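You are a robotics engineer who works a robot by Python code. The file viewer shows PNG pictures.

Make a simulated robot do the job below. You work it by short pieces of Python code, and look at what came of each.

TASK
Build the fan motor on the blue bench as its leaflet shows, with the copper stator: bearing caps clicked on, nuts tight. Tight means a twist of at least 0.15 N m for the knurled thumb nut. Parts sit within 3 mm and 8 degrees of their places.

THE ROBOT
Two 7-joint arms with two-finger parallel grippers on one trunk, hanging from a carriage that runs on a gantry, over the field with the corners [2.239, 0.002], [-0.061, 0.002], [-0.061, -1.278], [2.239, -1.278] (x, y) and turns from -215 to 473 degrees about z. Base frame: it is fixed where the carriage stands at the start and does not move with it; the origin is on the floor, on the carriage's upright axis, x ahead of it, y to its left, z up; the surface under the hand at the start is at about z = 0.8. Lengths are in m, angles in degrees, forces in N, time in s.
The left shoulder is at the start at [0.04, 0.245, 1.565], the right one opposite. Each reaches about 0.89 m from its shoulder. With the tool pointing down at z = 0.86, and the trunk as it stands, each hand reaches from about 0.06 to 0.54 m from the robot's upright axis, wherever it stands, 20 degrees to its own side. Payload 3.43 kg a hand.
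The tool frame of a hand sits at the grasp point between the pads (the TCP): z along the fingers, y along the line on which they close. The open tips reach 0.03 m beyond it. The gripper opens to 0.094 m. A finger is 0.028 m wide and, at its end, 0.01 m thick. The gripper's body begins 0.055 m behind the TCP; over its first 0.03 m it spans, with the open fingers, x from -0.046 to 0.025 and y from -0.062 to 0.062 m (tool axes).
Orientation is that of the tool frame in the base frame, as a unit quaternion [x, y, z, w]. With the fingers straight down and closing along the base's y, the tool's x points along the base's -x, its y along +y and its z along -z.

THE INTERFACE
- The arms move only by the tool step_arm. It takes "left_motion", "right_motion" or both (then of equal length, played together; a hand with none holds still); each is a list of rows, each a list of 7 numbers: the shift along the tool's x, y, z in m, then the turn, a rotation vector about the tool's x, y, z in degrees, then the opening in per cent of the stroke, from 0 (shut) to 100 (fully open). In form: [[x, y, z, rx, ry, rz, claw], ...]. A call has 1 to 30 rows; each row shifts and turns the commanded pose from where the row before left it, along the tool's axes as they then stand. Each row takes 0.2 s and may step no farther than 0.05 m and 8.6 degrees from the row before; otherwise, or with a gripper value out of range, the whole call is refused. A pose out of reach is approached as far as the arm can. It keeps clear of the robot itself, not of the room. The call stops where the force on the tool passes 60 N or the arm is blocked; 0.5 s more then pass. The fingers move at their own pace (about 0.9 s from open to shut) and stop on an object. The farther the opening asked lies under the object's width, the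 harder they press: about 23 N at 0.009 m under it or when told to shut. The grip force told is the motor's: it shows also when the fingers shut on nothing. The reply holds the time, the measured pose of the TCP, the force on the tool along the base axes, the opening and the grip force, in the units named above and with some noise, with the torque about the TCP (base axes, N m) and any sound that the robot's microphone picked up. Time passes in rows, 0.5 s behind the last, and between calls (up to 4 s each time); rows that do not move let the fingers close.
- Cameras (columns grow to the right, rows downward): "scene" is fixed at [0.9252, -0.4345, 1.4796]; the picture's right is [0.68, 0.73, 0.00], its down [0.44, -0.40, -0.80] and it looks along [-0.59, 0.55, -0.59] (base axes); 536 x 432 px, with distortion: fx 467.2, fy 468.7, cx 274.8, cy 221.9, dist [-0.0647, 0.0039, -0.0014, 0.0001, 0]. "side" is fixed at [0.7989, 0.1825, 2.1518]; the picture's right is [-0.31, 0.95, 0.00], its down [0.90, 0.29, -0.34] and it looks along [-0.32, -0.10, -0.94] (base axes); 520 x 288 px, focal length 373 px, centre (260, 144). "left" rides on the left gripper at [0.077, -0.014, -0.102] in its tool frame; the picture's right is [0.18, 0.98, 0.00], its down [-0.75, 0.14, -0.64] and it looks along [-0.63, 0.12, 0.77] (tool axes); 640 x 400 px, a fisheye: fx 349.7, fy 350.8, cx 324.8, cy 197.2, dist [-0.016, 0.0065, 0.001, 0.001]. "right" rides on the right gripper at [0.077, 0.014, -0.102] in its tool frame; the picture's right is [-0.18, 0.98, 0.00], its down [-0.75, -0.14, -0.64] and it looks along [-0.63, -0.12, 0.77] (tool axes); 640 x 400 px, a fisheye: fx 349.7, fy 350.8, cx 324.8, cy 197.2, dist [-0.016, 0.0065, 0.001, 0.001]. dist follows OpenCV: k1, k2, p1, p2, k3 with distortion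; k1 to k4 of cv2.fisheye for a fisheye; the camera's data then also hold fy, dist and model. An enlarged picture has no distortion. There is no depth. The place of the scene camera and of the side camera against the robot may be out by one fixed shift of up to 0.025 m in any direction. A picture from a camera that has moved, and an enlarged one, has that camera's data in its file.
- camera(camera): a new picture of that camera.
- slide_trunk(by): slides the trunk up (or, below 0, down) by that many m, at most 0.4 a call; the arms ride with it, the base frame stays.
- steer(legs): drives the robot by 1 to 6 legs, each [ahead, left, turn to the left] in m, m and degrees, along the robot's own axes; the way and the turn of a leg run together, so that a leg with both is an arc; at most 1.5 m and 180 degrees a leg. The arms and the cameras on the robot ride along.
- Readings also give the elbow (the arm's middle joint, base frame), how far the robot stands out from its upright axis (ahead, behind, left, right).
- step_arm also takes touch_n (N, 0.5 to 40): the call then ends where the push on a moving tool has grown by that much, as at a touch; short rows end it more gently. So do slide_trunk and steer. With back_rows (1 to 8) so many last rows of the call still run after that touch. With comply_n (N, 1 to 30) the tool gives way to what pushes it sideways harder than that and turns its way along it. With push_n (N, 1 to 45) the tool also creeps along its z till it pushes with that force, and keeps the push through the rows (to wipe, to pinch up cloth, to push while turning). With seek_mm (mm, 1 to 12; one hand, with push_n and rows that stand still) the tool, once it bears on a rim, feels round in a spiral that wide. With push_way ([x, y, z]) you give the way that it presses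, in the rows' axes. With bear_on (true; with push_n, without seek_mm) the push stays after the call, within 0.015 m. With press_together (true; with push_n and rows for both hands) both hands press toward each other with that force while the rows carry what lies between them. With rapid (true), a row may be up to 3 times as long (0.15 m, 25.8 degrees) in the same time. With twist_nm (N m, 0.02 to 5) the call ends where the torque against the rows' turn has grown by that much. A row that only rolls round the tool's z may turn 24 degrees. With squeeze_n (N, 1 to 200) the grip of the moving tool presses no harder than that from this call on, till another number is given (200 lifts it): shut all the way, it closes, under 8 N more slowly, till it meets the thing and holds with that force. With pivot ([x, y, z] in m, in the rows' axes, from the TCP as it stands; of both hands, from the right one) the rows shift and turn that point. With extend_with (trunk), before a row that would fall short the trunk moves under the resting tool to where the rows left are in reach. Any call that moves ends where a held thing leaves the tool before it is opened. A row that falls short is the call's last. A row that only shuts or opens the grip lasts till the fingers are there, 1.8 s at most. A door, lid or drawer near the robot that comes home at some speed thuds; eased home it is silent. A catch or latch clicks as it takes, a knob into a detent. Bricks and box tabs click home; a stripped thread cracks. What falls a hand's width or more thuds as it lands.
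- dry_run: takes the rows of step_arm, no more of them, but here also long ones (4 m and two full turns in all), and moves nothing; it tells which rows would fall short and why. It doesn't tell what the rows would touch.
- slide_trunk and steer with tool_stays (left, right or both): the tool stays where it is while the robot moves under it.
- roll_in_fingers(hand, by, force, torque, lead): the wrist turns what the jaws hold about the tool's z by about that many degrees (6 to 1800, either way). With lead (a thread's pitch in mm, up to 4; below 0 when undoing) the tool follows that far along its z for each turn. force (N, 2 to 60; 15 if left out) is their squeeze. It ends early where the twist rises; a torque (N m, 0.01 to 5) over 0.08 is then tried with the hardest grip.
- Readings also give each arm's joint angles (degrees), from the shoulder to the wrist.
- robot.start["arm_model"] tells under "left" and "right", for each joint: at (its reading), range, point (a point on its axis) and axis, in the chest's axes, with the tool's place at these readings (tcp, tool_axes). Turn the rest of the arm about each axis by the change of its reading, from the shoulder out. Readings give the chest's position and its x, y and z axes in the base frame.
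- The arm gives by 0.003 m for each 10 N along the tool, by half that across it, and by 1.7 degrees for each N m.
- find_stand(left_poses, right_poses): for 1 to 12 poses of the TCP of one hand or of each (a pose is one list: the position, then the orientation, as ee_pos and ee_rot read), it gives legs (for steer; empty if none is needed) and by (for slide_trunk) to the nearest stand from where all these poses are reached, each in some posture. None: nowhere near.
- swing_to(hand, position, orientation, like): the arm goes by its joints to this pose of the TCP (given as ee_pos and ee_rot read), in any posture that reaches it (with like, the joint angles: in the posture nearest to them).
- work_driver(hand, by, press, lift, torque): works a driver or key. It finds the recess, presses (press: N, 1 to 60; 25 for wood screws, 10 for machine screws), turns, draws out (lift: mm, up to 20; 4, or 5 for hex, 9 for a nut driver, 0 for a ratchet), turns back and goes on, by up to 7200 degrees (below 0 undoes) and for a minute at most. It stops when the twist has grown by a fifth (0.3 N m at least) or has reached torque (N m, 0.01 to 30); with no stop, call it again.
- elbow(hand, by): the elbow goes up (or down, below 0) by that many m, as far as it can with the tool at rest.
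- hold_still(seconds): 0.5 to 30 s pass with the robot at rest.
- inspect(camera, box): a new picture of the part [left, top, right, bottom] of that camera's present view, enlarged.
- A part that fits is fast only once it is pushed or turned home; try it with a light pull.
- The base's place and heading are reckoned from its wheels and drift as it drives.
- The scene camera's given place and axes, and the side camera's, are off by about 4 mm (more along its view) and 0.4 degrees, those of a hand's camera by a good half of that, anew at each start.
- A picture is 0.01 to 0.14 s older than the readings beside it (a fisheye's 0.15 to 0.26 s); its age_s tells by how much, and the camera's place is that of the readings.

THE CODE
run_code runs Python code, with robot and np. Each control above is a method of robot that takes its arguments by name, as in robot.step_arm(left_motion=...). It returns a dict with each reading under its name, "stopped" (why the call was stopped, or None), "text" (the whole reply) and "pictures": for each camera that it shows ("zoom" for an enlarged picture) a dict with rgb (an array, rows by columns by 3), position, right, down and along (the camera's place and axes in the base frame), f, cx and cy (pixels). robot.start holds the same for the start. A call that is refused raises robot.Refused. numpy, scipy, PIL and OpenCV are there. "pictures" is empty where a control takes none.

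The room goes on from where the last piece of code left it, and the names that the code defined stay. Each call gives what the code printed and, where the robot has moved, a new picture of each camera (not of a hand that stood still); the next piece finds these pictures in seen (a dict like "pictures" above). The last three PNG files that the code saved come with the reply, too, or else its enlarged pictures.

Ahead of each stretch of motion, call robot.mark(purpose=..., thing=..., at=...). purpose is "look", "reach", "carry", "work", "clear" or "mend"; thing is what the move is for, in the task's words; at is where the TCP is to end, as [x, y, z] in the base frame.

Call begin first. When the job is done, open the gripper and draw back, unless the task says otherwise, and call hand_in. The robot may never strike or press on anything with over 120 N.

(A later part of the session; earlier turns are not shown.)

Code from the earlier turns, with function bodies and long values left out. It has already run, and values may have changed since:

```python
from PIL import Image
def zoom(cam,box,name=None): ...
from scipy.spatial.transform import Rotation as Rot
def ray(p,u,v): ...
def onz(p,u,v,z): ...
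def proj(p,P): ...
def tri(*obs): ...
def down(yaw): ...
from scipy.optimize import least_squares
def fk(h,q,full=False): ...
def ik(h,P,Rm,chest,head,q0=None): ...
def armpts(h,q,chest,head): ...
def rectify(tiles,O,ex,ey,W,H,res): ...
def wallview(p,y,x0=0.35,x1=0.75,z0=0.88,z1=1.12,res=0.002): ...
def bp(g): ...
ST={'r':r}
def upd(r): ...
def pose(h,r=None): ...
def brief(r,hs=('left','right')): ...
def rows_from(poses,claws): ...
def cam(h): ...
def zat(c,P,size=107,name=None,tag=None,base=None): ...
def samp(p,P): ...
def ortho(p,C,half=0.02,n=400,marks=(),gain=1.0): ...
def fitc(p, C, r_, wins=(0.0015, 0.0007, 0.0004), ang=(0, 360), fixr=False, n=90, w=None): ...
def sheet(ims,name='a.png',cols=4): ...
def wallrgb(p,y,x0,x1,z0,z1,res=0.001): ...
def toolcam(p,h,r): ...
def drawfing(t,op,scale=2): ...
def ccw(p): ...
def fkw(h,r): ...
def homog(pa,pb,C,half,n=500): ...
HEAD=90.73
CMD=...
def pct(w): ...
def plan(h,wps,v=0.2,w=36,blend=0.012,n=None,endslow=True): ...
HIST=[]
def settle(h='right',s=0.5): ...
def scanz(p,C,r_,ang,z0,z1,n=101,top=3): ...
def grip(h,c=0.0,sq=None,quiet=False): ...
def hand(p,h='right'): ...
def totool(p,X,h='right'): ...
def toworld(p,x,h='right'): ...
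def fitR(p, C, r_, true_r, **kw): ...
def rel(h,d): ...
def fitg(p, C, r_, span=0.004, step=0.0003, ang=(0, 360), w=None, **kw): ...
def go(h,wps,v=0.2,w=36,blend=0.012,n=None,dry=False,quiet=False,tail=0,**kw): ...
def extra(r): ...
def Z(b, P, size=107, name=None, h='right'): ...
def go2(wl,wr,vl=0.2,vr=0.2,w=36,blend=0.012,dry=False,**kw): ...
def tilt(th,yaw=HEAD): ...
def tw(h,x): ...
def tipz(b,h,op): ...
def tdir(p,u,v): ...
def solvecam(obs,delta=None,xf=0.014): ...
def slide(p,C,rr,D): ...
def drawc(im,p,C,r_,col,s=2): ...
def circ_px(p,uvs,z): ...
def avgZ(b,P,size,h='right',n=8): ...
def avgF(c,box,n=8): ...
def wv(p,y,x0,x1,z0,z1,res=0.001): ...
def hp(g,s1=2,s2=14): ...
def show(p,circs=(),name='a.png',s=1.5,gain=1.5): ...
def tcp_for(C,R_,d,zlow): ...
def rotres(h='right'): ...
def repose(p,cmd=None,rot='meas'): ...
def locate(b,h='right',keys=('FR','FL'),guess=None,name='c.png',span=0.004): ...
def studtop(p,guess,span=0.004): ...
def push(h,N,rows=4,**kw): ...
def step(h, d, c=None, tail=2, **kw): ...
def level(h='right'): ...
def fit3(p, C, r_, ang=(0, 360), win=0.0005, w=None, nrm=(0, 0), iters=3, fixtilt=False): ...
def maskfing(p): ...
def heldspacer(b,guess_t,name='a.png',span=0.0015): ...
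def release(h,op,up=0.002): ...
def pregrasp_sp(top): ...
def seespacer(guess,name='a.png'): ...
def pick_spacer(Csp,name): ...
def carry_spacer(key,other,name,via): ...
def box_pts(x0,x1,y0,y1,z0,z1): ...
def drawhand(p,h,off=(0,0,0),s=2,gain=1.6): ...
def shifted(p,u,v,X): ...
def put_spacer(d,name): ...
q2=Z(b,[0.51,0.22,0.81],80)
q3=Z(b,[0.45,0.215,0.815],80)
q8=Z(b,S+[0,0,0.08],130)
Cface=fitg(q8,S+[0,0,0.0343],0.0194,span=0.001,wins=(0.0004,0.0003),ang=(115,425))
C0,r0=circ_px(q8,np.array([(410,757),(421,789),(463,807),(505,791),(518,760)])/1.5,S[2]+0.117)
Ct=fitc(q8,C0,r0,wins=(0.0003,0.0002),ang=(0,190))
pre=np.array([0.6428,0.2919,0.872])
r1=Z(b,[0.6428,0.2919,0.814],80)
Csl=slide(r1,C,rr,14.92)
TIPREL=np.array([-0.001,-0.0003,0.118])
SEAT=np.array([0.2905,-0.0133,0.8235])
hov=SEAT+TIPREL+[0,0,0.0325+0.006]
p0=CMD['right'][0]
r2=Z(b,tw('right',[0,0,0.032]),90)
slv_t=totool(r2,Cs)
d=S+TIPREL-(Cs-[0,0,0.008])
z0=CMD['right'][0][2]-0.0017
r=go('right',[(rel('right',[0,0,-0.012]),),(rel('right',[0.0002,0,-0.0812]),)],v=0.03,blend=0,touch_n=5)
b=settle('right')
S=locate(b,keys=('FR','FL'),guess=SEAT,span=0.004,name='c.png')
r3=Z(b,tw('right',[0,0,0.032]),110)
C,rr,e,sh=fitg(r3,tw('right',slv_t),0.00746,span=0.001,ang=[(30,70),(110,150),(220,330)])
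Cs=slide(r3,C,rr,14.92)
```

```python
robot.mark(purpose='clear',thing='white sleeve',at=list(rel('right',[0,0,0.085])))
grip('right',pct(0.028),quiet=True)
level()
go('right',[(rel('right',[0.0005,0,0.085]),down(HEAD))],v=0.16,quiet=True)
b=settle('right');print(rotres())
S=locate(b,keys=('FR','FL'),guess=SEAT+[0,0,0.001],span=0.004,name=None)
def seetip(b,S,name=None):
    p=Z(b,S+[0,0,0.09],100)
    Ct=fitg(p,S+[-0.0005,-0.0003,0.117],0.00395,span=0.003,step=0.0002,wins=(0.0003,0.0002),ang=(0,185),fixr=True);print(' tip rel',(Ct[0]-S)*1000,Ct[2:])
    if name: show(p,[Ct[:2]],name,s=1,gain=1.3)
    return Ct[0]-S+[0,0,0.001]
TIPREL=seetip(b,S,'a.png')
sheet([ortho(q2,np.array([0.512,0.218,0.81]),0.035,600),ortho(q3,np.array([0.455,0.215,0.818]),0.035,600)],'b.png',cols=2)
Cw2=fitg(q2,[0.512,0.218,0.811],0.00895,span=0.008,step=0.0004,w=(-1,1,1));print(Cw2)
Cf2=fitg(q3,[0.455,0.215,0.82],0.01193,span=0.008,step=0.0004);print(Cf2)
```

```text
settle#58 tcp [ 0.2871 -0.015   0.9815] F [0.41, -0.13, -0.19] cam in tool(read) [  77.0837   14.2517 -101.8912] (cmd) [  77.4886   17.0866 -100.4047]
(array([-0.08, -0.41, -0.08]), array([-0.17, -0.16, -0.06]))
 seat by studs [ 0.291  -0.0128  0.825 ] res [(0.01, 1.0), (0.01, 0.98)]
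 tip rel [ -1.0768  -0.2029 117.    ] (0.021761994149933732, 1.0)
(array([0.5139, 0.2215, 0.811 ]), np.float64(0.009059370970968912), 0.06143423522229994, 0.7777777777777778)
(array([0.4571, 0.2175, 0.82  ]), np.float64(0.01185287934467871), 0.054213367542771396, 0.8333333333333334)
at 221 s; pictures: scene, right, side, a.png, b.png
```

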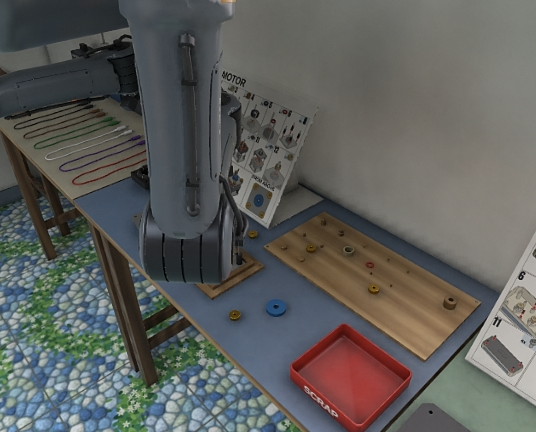

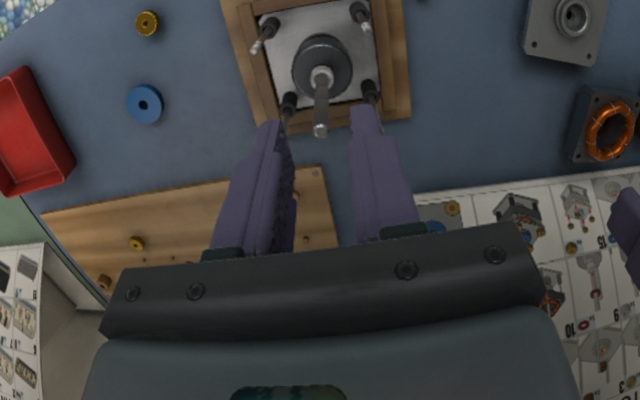

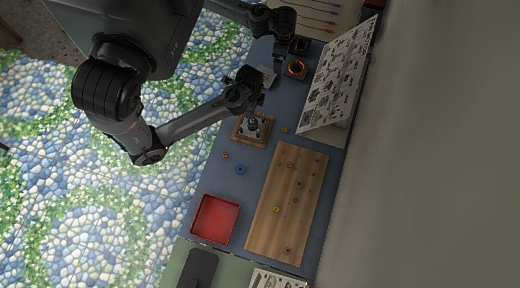

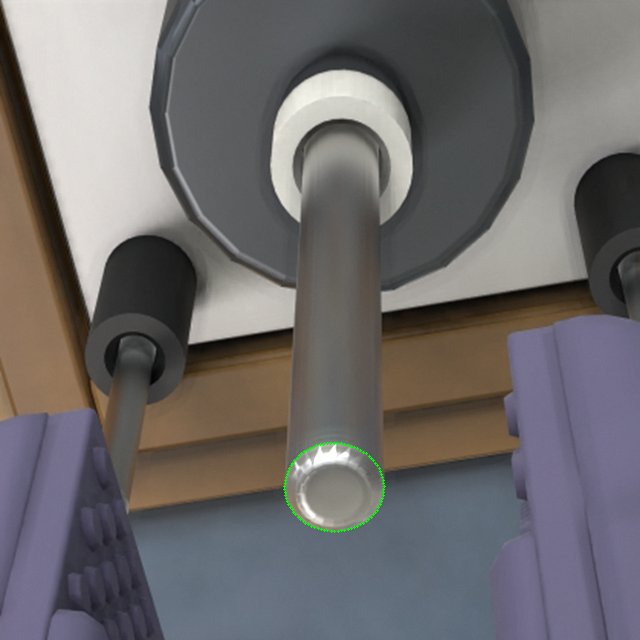

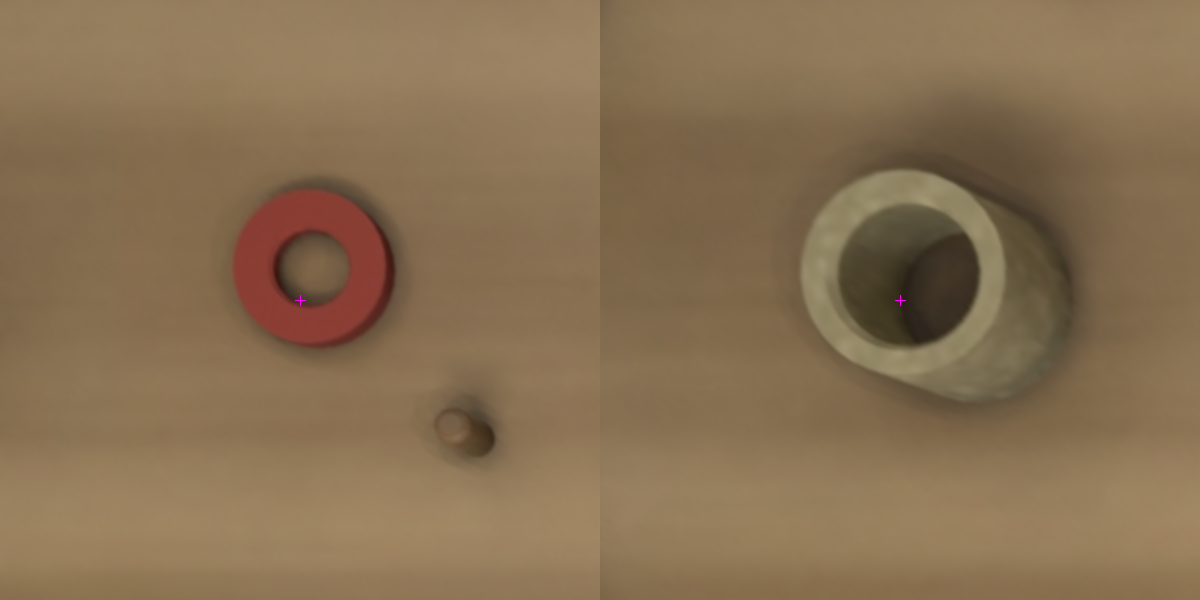

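```python
level()
RW=down(HEAD+10);pre=np.array([0.5139,0.2215,0.858])
robot.mark(purpose='reach',thing='second red washer',at=list(pre))
go('right',[([0.335,0.03,0.983],),([0.495,0.2,0.90],RW,pct(0.027)),(pre,)],v=0.24,blend=0.015)
b=settle('right');print(rotres())
n1=Z(b,[0.5139,0.2215,0.81],100);maskfing(n1)
C,rr,e,sh=fitg(n1,[0.5139,0.2215,0.8105],0.009,span=0.003,w=(-1,1,1),ang=(0,180));C,rr,e,sh=fitc(n1,C,rr,wins=(0.0003,0.0002));Cw=slide(n1,C,rr,17.9);print(Cw,rr*2000,e,sh)
show(n1,[(C,rr)],s=1);
```

```text
t=223.4 right   cmd [0.5139 0.2215 0.858 ] read-cmd [-2.1  0.7  0. ] rot [0.1 0.1 0.1] F [-0.3, -0.3, 0.3] open 0.027 0.1
 settle#59 tcp [0.5117 0.2221 0.858 ] F [0.09, 0.06, -0.02] cam in tool(read) [  78.2018   14.1635 -102.4027] (cmd) [  77.3953   15.8873 -102.3   ]
(array([0.07, 0.09, 0.14]), array([0.16, 0.11, 0.19]))
[0.5122 0.2226 0.8109] 17.952977852744677 0.02052822494336831 1.0
at 224 s; pictures: scene, right, side, a.png
```

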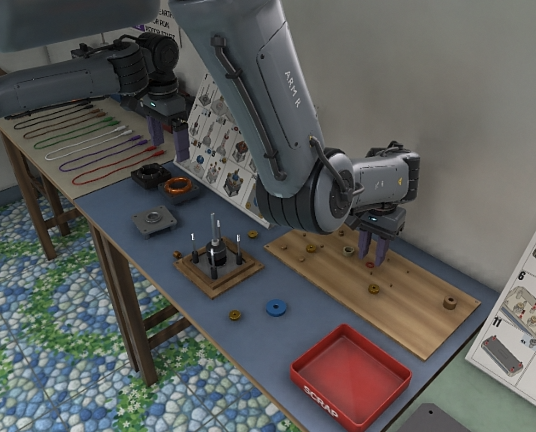

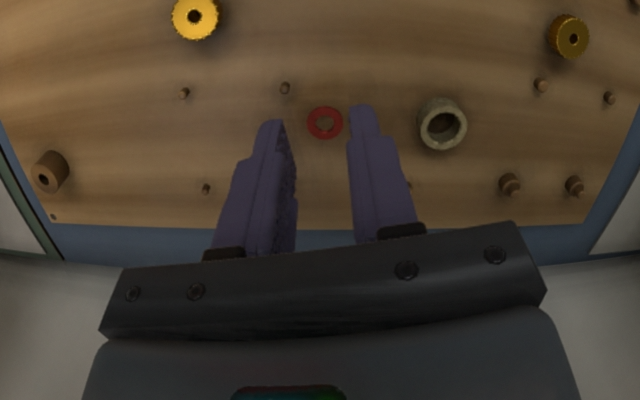

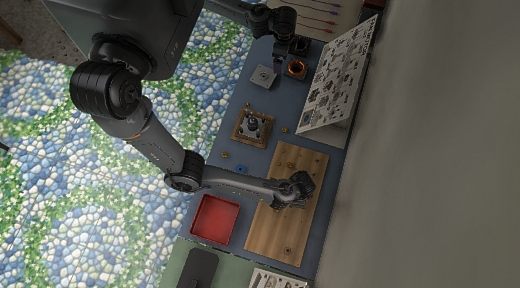

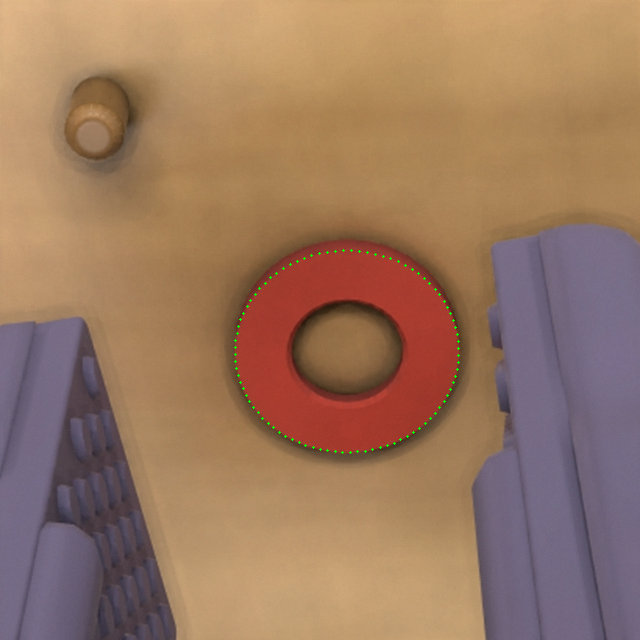

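```python
go('right',[(Cw+[0,0,0.0315],None,pct(0.025))],v=0.06,quiet=True)
go('right',[(Cw+[0,0,0.025],)],v=0.01,touch_n=2)
go('right',[(rel('right',[0,0,0.0003]),None,pct(0.022))],n=1,quiet=True)
grip('right',0,8,quiet=True);print(ST['r']['right_opening'],ST['r']['right_grasp_force'])
hov=SEAT+TIPREL+[0,0,0.030+0.008]
robot.mark(purpose='carry',thing='second red washer on to the shaft',at=list(hov))
p0=CMD['right'][0]
go('right',[(p0+[-0.003,-0.005,0.035],),([0.45,0.15,0.95],),(hov+[0.05,0.04,0.008],down(HEAD)),(hov+[0.005,0.004,0.005],),(hov,)],v=0.22,blend=0.012)
b=settle('right');print(rotres(),ST['r']['right_opening'])
S=locate(b,keys=('FR','FL'),guess=SEAT+[0,0,0.001],span=0.004,name='c.png')
def heldwasher(b,name='a.png'):
    p=Z(b,tw('right',[0.002,0,0.032]),100);maskfing(p)
    a=p['rgb'].astype(float);m=(a[...,0]>1.6*a[...,1])&(a[...,0]>1.6*a[...,2])&(a[...,0]>45)
    ys,xs=np.nonzero(m);C0=onz(p,(xs.min()+xs.max())/2,(ys.min()+ys.max())/2+5,tw('right',[0,0,0.028])[2])
    C,rr,e,sh=fitg(p,C0,0.00895,span=0.0015,step=0.0002,w=(-1,1,1),ang=(30,150),fixr=True)
    Cw,tl_,e=fit3(p,C,0.00895,ang=[(45,150),(205,325)],win=0.0003,fixtilt=True);Cw2,tl2,e2=fit3(p,Cw,0.00895,ang=[(45,150),(205,325)],win=0.0003)
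    print(' washer tool',totool(p,Cw)*1000,round(e,3),'free',totool(p,Cw2)*1000,tl2,round(e2,3));return p,C,Cw
p,C,Cw=heldwasher(b)
d=S+TIPREL-(C-[0,0,0.002]);print('to tip',d*1000,totool(p,C)*1000)
show(p,[(C,0.00895),(S+TIPREL-[0,0,0.001],0.004),(S+TIPREL-[0,0,0.03],0.004)],gain=1.3);
```

```text
t=226.8 right STOP: stopped in row 5 (right hand): the force on the tool changed by as much as was asked; the commanded pose now lies on the row's line, as far along as the tool got cmd [0.5122 0.2226 0.8385] read-cmd [-2.8  0.6 -0. ] rot [0.1 0.1 0.1] F [1.2, -0.9, -0.5] open 0.0246 0.1
0.0164 7.0
t=231.9 right   cmd [ 0.2894 -0.0135  0.9795] read-cmd [-0.5  0.5 -0.4] rot [ 0.2  0.2 -0. ] F [-0.5, -0.3, 0.2] open 0.0164 6.8
 settle#60 tcp [ 0.2889 -0.0129  0.9792] F [0.04, 0.27, 0.1] cam in tool(read) [  80.0385   14.3982 -102.15  ] (cmd) [  79.7208   14.34   -101.7   ]
(array([ 0.16,  0.32, -0.  ]), array([0.26, 0.34, 0.19])) 0.0164
 seat by studs [ 0.2894 -0.0133  0.8236] res [(0.01, 1.0), (0.01, 1.0)]
 washer tool [-2.054  -0.0966 25.9207] 0.106 free [-7.203  -1.5778 35.0391] [12.0933  2.4066] 0.044
to tip [-1.2041 -3.5859 -7.9263] [-3.52   -0.2915 28.012 ]
at 232 s; pictures: scene, right, side, c.png, a.png
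```

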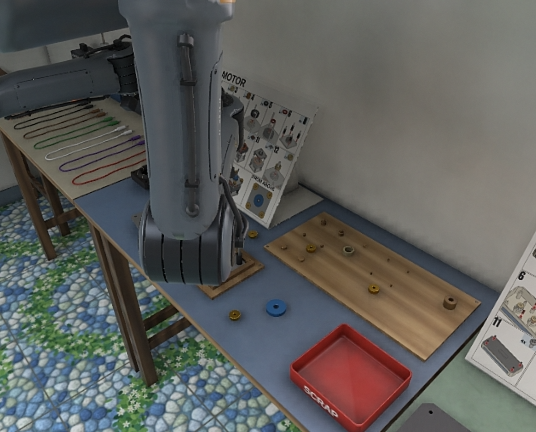

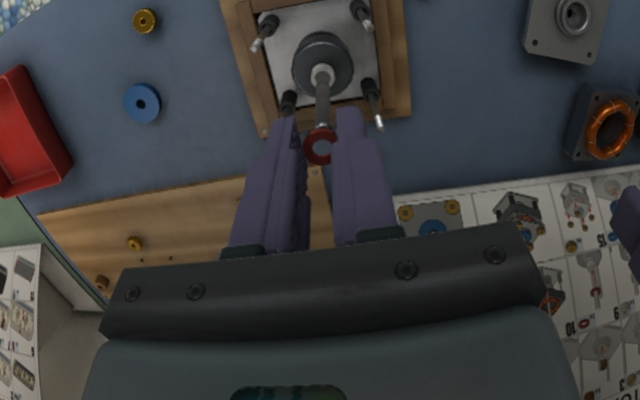

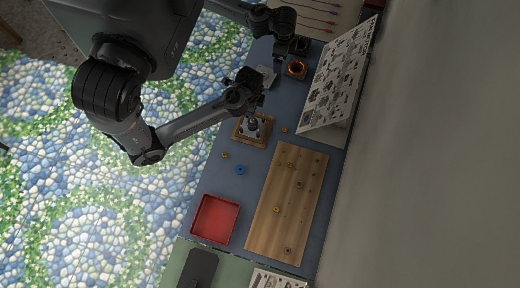

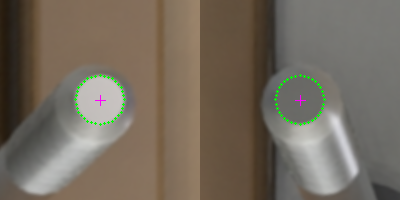

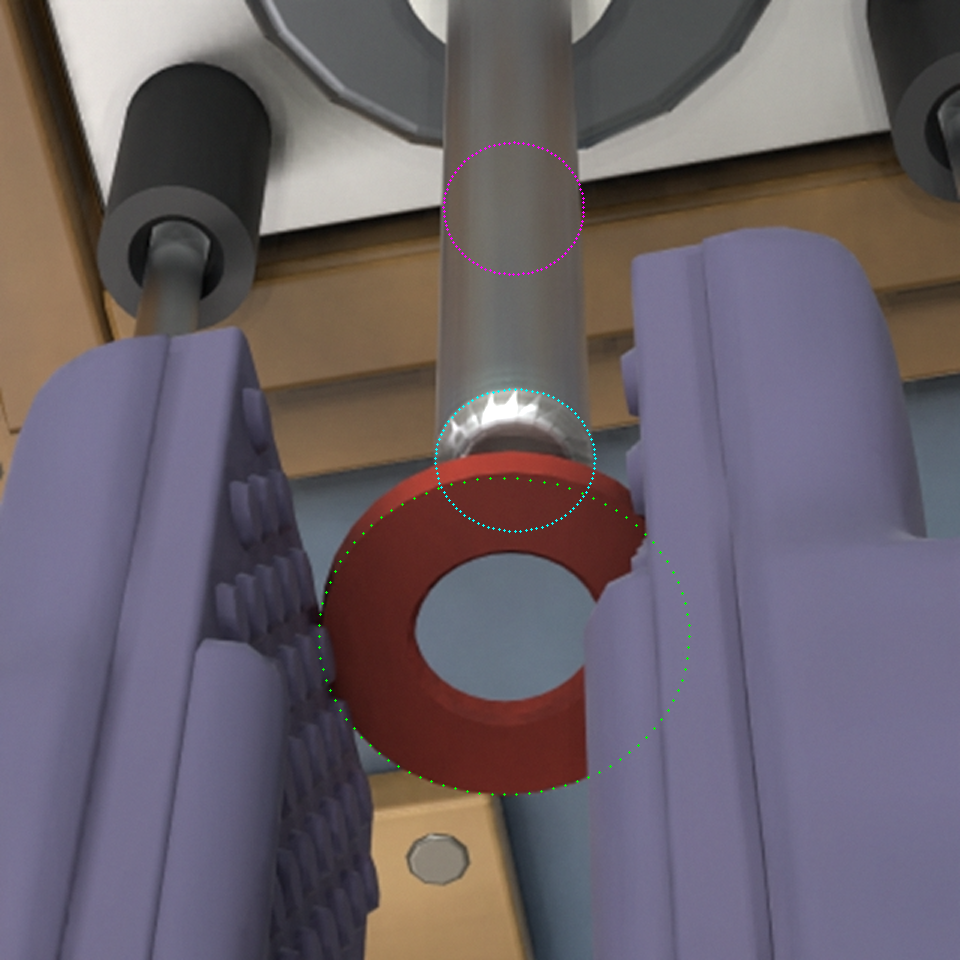

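```python
wash_t=totool(p,C)
go('right',[(rel('right',[-0.0011,-0.0035,-0.006]),)],v=0.02,n=3,quiet=True)
b=settle('right')
S=locate(b,keys=('FR','FL'),guess=S,span=0.003,name=None)
p=Z(b,tw('right',[-0.002,0,0.032]),100);maskfing(p)
C,rr,e,sh=fitg(p,toworld(p,wash_t),0.00895,span=0.001,step=0.0002,w=(-1,1,1),ang=(30,150),fixr=True)
d=S+TIPREL-(C-[0,0,0.002]);print('to tip',d*1000,totool(p,C)*1000)
show(p,[(C,0.00895),(S+TIPREL-[0,0,0.001],0.004),(S+TIPREL-[0,0,0.03],0.004)],gain=1.3);
```

```text
settle#61 tcp [ 0.2878 -0.0163  0.9742] F [0.12, 0.04, 0.13] cam in tool(read) [  79.2752   15.2156 -100.0443] (cmd) [  78.9145   14.8298 -100.6   ]
 seat by studs [ 0.2893 -0.0131  0.8238] res [(0.06, 1.0), (0.06, 1.0)]
to tip [-0.1635  0.141  -1.6593] [-3.4285 -0.3081 28.0117]
at 234 s; pictures: scene, right, side, a.png
```

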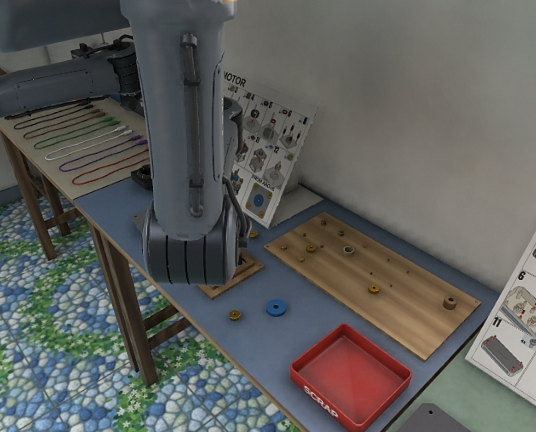

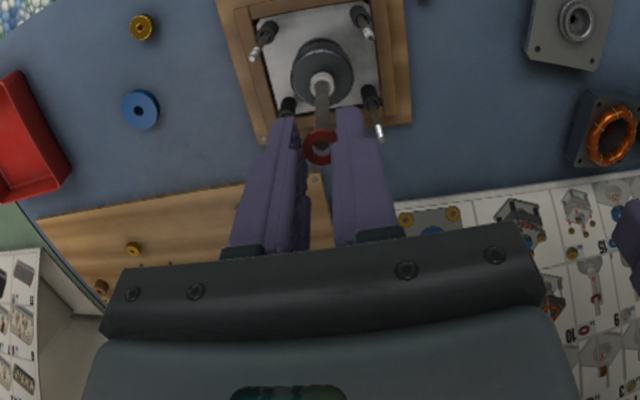

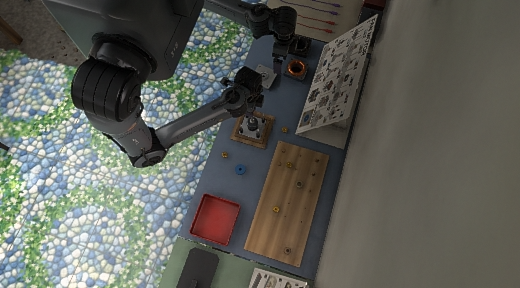

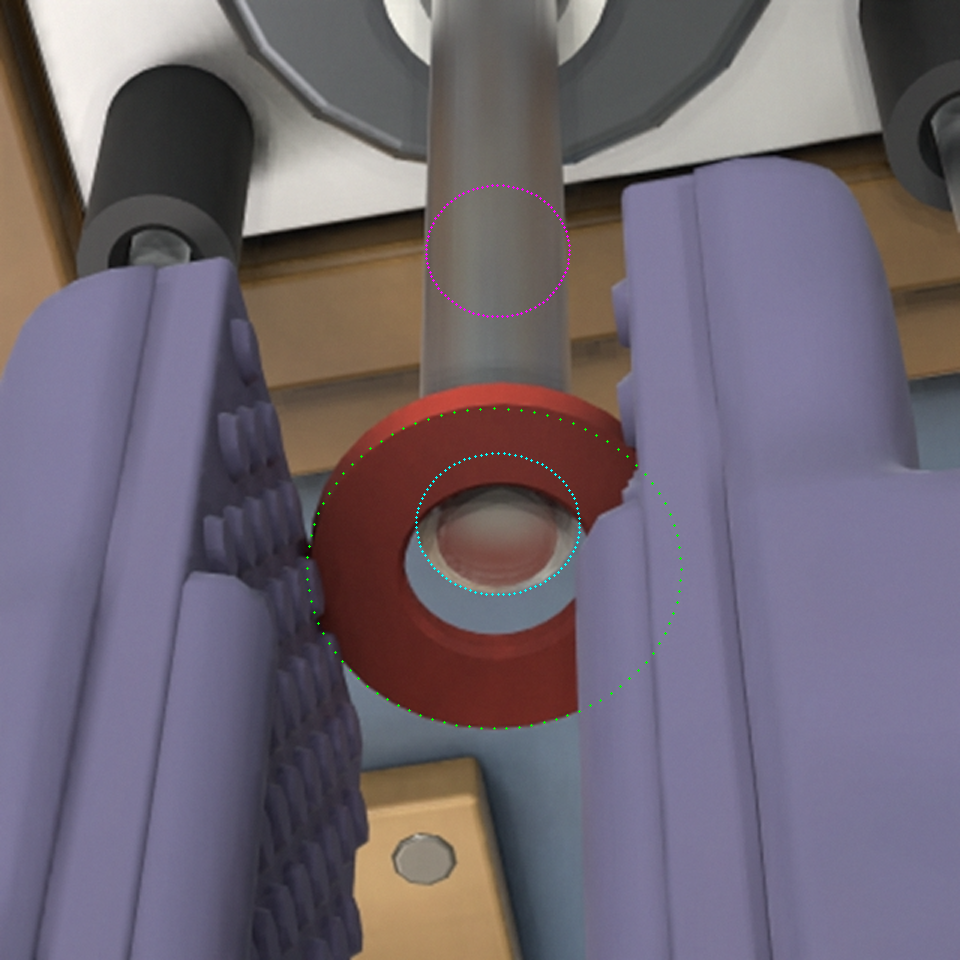

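```python
robot.mark(purpose='carry',thing='second red washer down the shaft',at=list(rel('right',[0,0,-0.071])))
z0=CMD['right'][0][2]-0.0017
r=go('right',[(rel('right',[0,0,-0.012]),),(rel('right',[0.0002,0,-0.072]),)],v=0.03,blend=0,touch_n=3)
print('depth',z0-CMD['right'][0][2]-max(r['right_wrist_force'][2],0)/2500)
b=settle('right');r3=Z(b,tw('right',[0,0,0.032]),110);show(r3,gain=1.3);
```

```text
t=237.4 right   cmd [ 0.2885 -0.017   0.9015] read-cmd [-0.5 -0.4 -0.4] rot [0.2 0.3 0.2] F [-0.1, -0.1, 0.0] open 0.0164 6.7
depth 0.07029999999999992
 settle#62 tcp [ 0.2879 -0.0173  0.9013] F [0.41, 0.41, 0.1] cam in tool(read) [  78.5687   15.2167 -102.3423] (cmd) [  79.2132   14.9336 -102.    ]
at 238 s; pictures: scene, right, side, a.png
```

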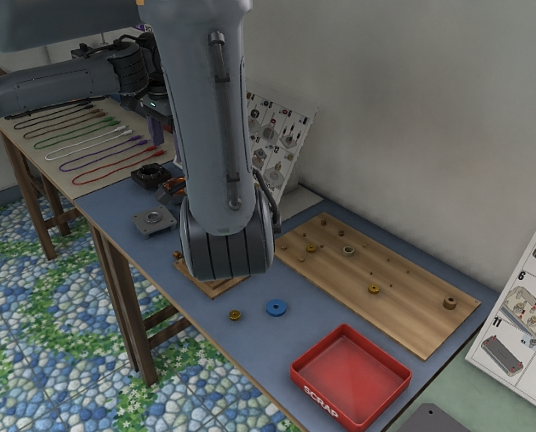

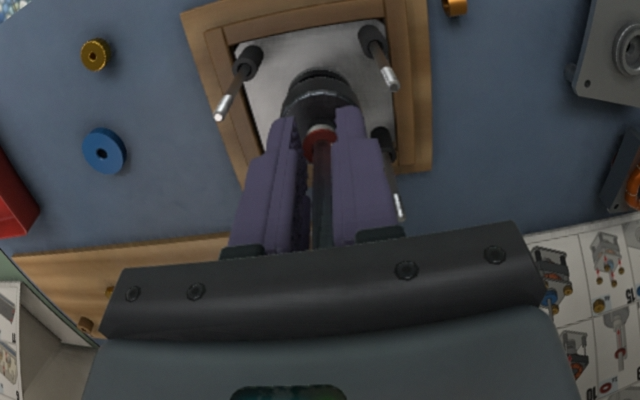

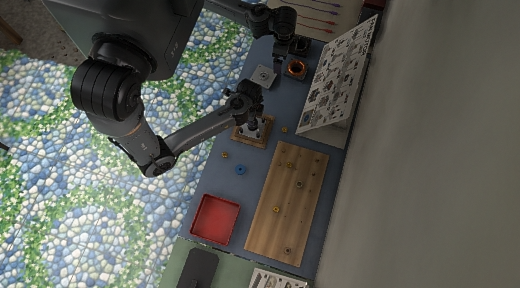

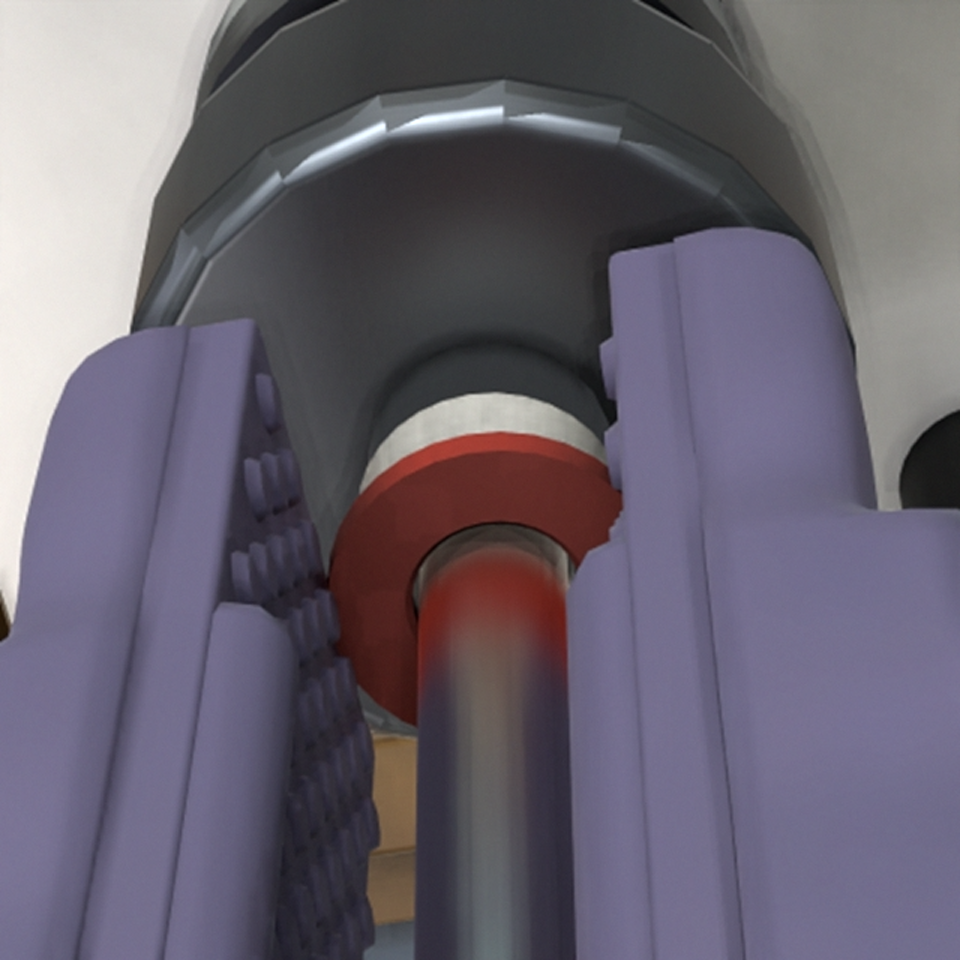

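```python
robot.mark(purpose='clear',thing='second red washer',at=list(rel('right',[0,0,0.082])))
grip('right',pct(0.028),quiet=True)
go('right',[(rel('right',[0.0005,0.002,0.082]),)],v=0.16,quiet=True)
b=settle('right');S=locate(b,keys=('FR','FL'),guess=SEAT+[0,0,0.001],span=0.004,name=None)
TIPREL=seetip(b,S,'a.png')
bl=settle('left')
u1=Z(bl,[-0.02,0.10,0.83],130,None,'left');u2=Z(bl,[-0.08,0.09,0.83],200,None,'left')
show(u1,name='b.png',gain=2);Image.fromarray(ortho(u2,np.array([-0.07,0.095,0.83]),0.11,1000,gain=2)).save('c.png')
```

```text
settle#63 tcp [ 0.2887 -0.015   0.9826] F [0.03, -0.12, 0.1] cam in tool(read) [  77.8776   14.7043 -102.2432] (cmd) [  78.2235   14.1209 -101.2   ]
 seat by studs [ 0.2886 -0.0131  0.824 ] res [(0.04, 1.0), (0.04, 1.0)]
 tip rel [ -1.2868  -0.4523 117.    ] (0.017678282218341716, 1.0)
 settle#64 tcp [0.0762 0.0312 1.0065] F [-0.27, 0.53, 0.23] cam in tool(read) [  75.1367  -15.7034 -103.7292] (cmd) [  74.1221  -16.957  -105.1   ]
at 241 s; pictures: scene, right, side, a.png, b.png, c.png
```

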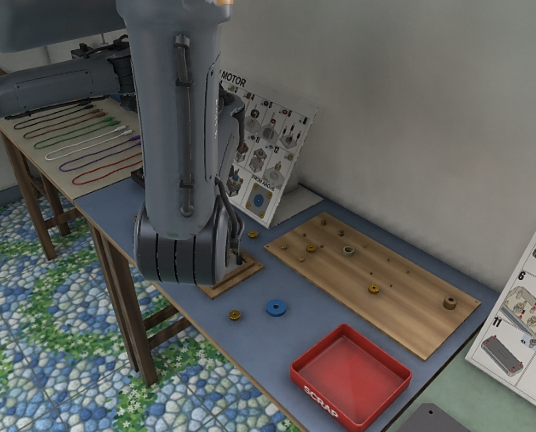

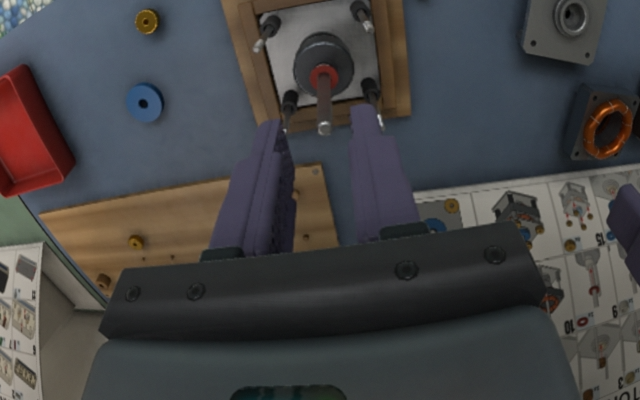

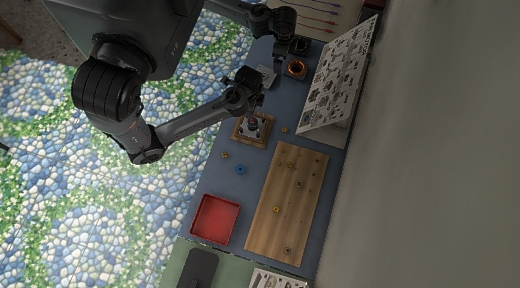

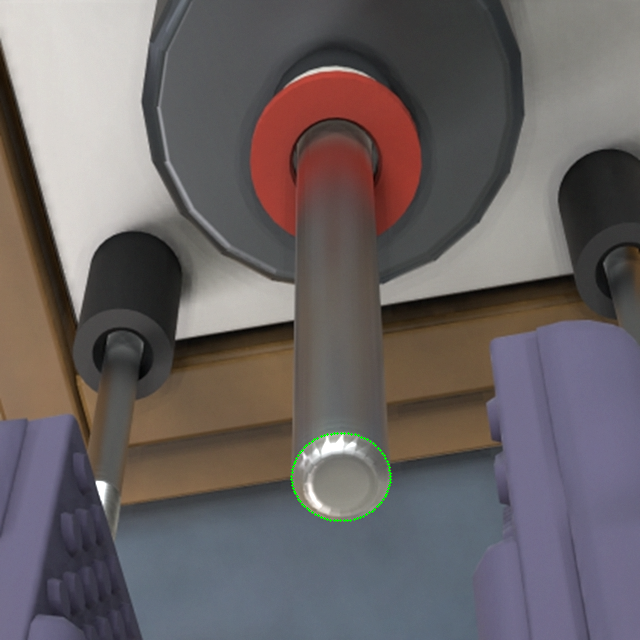

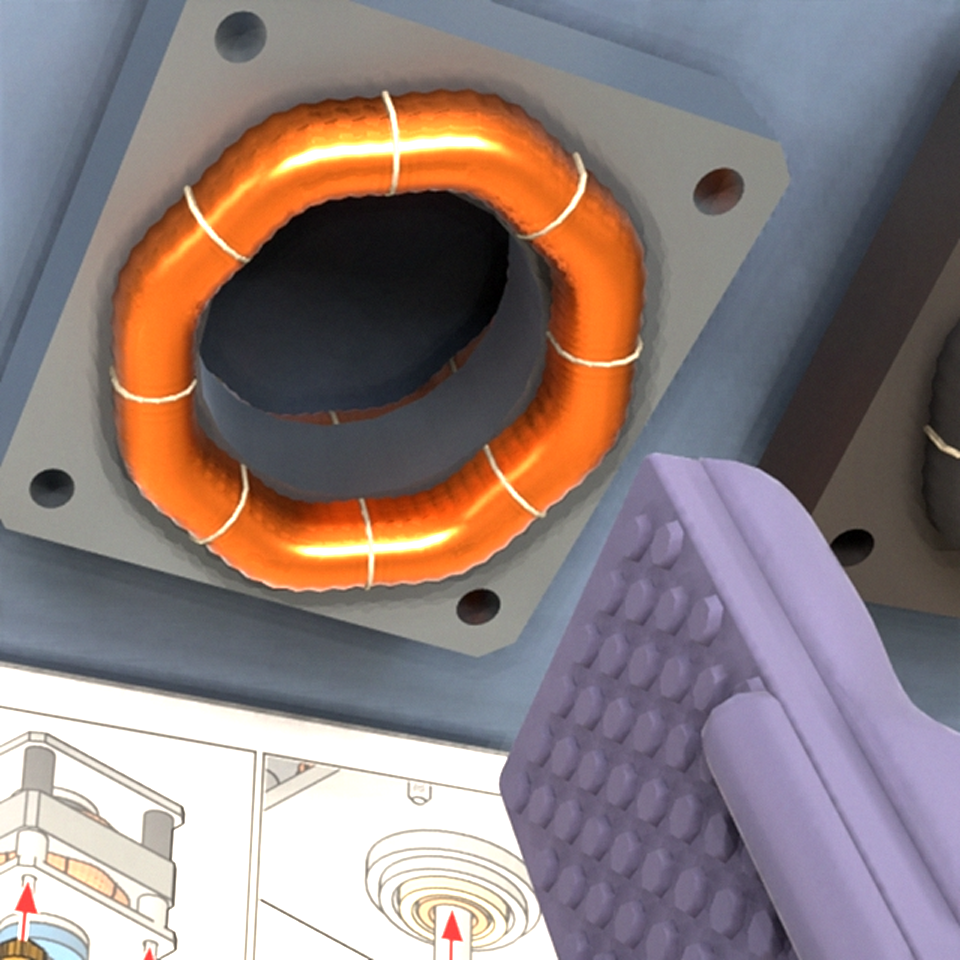

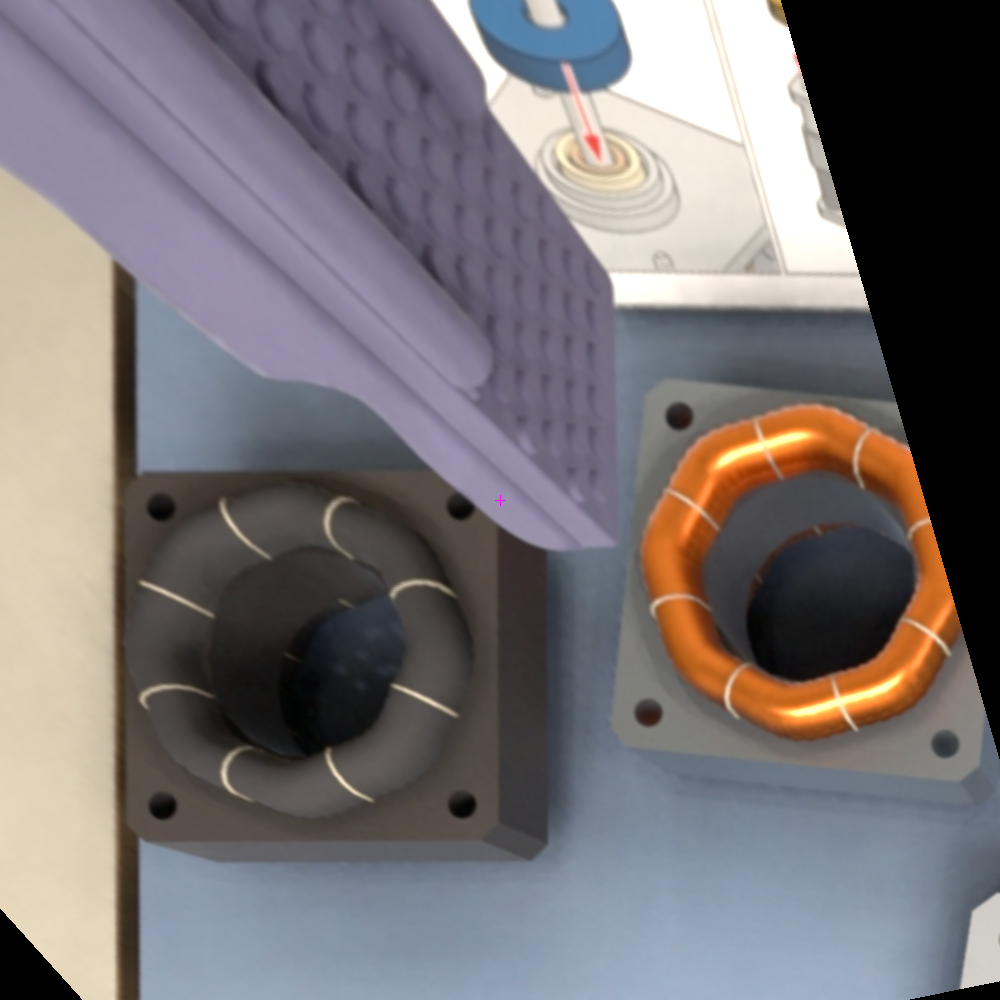

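```python
A_=0.0327
def corners(C,yaw,a=A_):
    R_=Rot.from_euler('z',yaw,degrees=True)
    return {k:np.array(C)+R_.apply([sx*a,sy*a,0]) for k,sx,sy in(('FL',-1,-1),('FR',1,-1),('BR',1,1),('BL',-1,1))}
def seeholes(b,h,C,yaw,keys=('FL','FR','BR','BL'),r_=0.003,span=0.003,name='c.png',a=A_,size=64,fixz=False):
    cs=corners(C,yaw,a);obs={};ims=[]
    for k in keys:
        p=Z(b,cs[k],size,None,h);maskfing(p) if False else None
        c,rr,e,sh=fitg(p,cs[k],r_,span=span,step=0.00025,wins=(0.0004,0.00025));obs[k]=c;o=p['position']
        ims.append(ortho(p,c,0.008,250,[(c,rr)],gain=1.6));print('  ',k,round(rr*2000,2),round(e,3),round(sh,2),end=';')
    def f(x):
        cs=corners([x[0],x[1],x[2]],x[3],a);out=[]
        for k,c in obs.items(): out+=list((o+(c-o)*(cs[k][2]-o[2])/(c[2]-o[2])-cs[k])[:2]*1000)
        return out+[(x[2]-C[2])*(1e5 if fixz else 1)]
    s=least_squares(f,np.r_[C,yaw],x_scale=[1e-3]*3+[1]);print('\n square',s.x[:3],'yaw %.2f'%s.x[3],'res',np.abs(s.fun).max().round(2))
    if name: sheet(ims,name,cols=len(ims))
    return s.x[:3],s.x[3]
Cst,yst=seeholes(bl,'left',np.array([-0.0015,0.0925,0.83]),-6)
level('left');level('right')
wl=[([0.02,0.08,0.96],down(90+yst),100),(Cst+[0,0,0.065],)]
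wr=[([0.35,-0.012,0.985],),([0.455,-0.005,0.95],down(HEAD),pct(0.036)),([0.47,0.0,0.92],)]
go2(wl,wr,dry=True)
robot.mark(purpose='reach',thing='copper stator (the right hand makes room)',at=list(Cst+[0,0,0.065]))
go2(wl,wr)
bl=settle('left');print(rotres('left'))
Cst,yst=seeholes(bl,'left',Cst,yst,span=0.004)
u3=Z(bl,Cst,230,None,'left');show(u3,[(c,0.003) for c in corners(Cst,yst).values()],gain=1.8);
```

```text
FL 6.02 0.109 0.58;   FR 6.12 0.154 0.49;   BR 6.25 0.116 0.64;   BL 6.09 0.111 0.64;
 square [-0.008   0.1     0.8165] yaw -5.19 res 1.81
8 every row is in reach
t=243.6 left cmd [-0.008   0.1     0.8815] read-cmd [0.8 1.3 1.5] rot [-0.3  0.   0.2] F [-0.4, 0.5, 0.5] open 0.0919 q [-9.9, -3.9, 13.0, 91.4, 11.0, -80.8, -29.9]
t=243.6 right cmd [0.47 0.   0.92] read-cmd [-1.1 -1.   0.2] rot [ 0.1 -0.2  0.1] F [-0.1, 0.0, 0.0] open 0.0384 q [-22.9, 13.3, -18.4, 109.6, -34.8, -82.3, 56.6]
 settle#65 tcp [-0.0073  0.1013  0.883 ] F [-0.11, 0.07, 0.01] cam in tool(read) [  76.3822  -14.813  -101.4664] (cmd) [  74.3941  -15.6783 -103.4334]
(array([-0.32,  0.01,  0.24]), array([-0.07, -0.06,  0.12]))
   FL 6.13 0.126 0.61;   FR 5.85 0.153 0.48;   BR 6.02 0.117 0.58;   BL 5.82 0.111 0.61;
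 square [-0.009   0.1064  0.8033] yaw -7.06 res 3.1
at 244 s; pictures: scene, right, left, side, c.png, a.png
```

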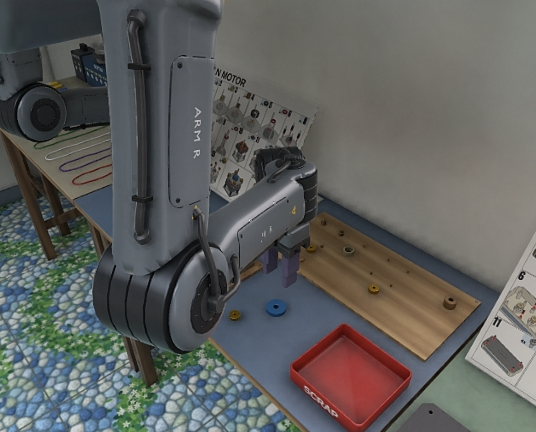

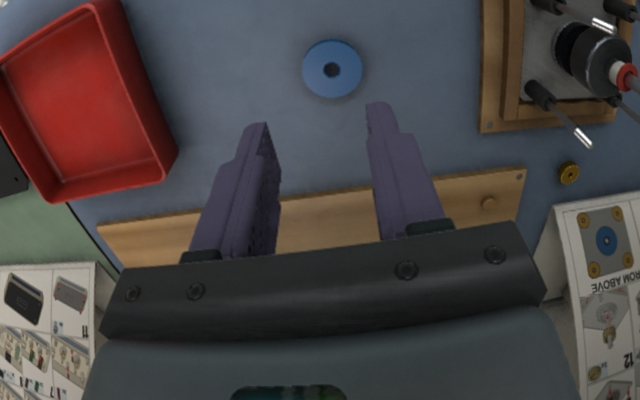

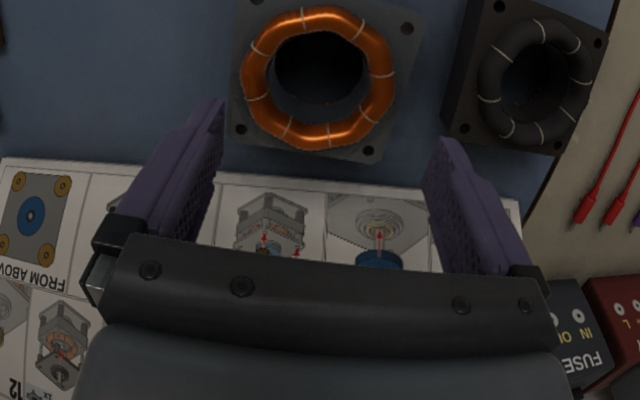

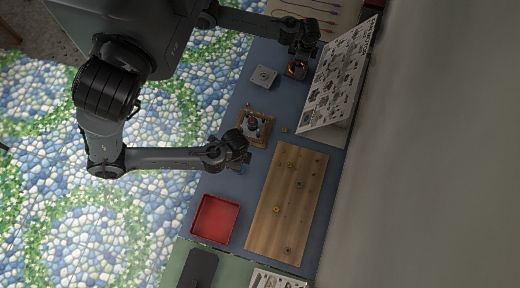

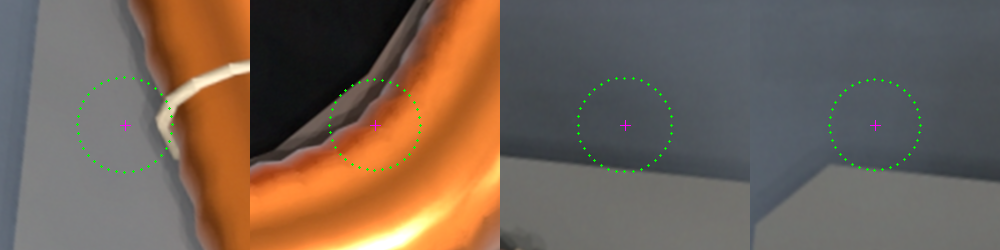

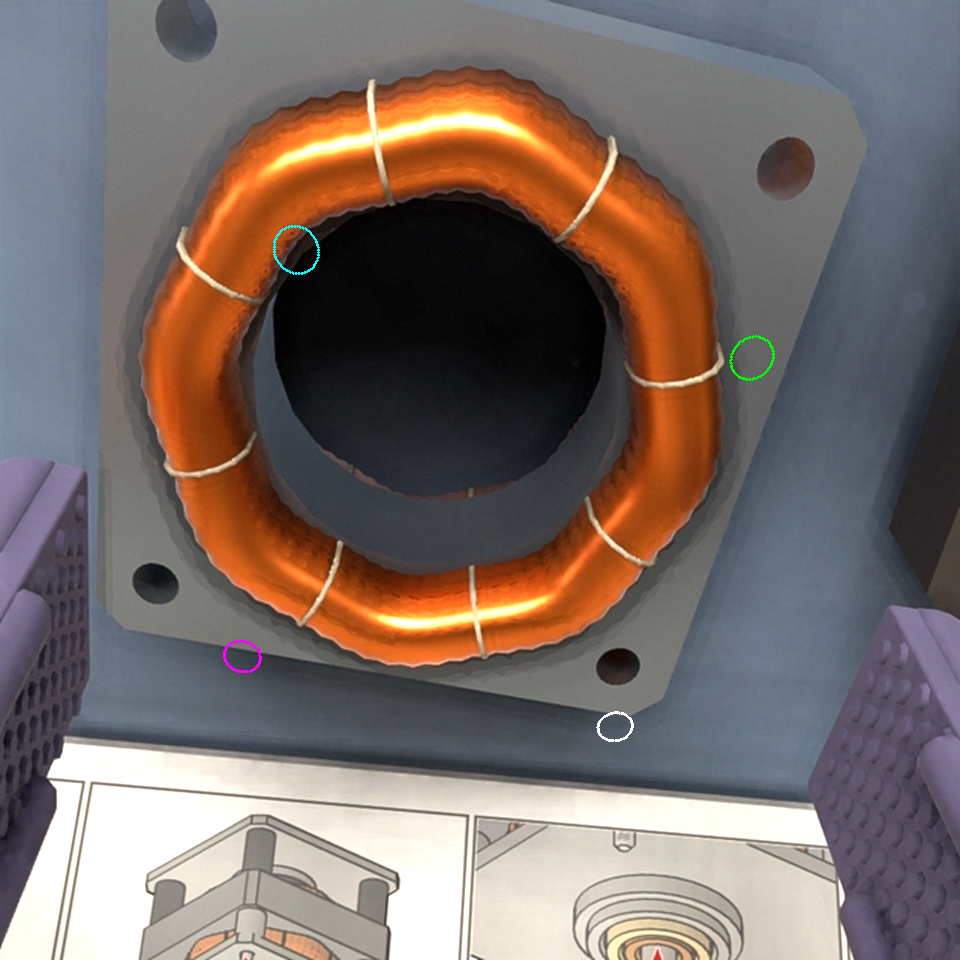

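```python
def square_px(p,uv,z=0.83,a=A_):
    o=p['position'];obs={k:onz(p,u,v,z) for k,(u,v) in uv.items()}
    def f(x):
        cs=corners(x[:3],x[3],a);return np.concatenate([(o+(c-o)*(cs[k][2]-o[2])/(c[2]-o[2])-cs[k])[:2]*1000 for k,c in obs.items()])
    m=np.mean(list(obs.values()),0);s=least_squares(f,np.r_[m,0],x_scale=[1e-3]*3+[1]);print(s.x,np.abs(s.fun).max());return s.x[:3],s.x[3]
Cst,yst=square_px(u3,dict(FR=(186/1.5,28/1.5),FL=(786/1.5,168/1.5),BL=(618/1.5,666/1.5),BR=(156/1.5,583/1.5)))
Cst,yst=seeholes(bl,'left',Cst,yst,span=0.001,keys=('FL','BR','BL'))
Rm=Rot.from_euler('z',yst,degrees=True)
for nm,uv in(('left edge',(800,330)),('left edge',(700,600)),('right edge',(105,120)),('right edge',(99,430)),('front',(560,22)),('front',(800,82)),('back',(300,657))):
    print(nm,Rm.inv().apply(onz(u3,uv[0]/1.5,uv[1]/1.5,Cst[2])-Cst)*1000)
u4=Z(bl,[-0.075,0.08,0.83],130,None,'left');print('black edge',onz(bl if False else repose({**bl,'cam':'left','hist':len(HIST)-1}),466,25,Cst[2]),onz(repose({**bl,'cam':'left','hist':len(HIST)-1}),453,130,Cst[2]))
# thickness from the earlier oblique picture
Co,yo=square_px(u1,dict(FR=(240/1.5,37/1.5),FL=(718/1.5,191/1.5),BL=(478/1.5,607/1.5),BR=(52/1.5,488/1.5)))
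for z in (0.018,0.020): print(z,proj(u1,Co+Rot.from_euler('z',yo,degrees=True).apply([-0.02,-0.0405,-z]))*1.5,proj(u1,Co+Rot.from_euler('z',yo,degrees=True).apply([0.0405,0,-z]))*1.5)
```

```text
[-0.0008  0.078   0.8308 -5.9063] 0.12179611065245288
   FL 6.29 0.013 1.0;   BR 6.27 0.01 1.0;   BL 6.28 0.013 1.0;
 square [-0.0007  0.078   0.8309] yaw -5.99 res 0.02
left edge [-40.7335 -16.7528   0.    ]
left edge [-40.792   20.1313   0.    ]
right edge [ 40.7356 -22.3393   0.    ]
right edge [40.6358 12.4647  0.    ]
front [ -4.9119 -40.8678   0.    ]
front [-31.1578 -40.8454   0.    ]
back [11.9852 40.2756  0.    ]
black edge [-0.0632  0.0415  0.8309] [-0.0714  0.0958  0.8309]
[-0.0009  0.0769  0.8313 -5.9504] 0.12484242623012065
0.018 [[623.0014  50.0112]] [[ 72.9476 202.9878]]
0.02 [[619.0092  44.3516]] [[ 71.864  196.8086]]
at 244 s; pictures: c.png
```

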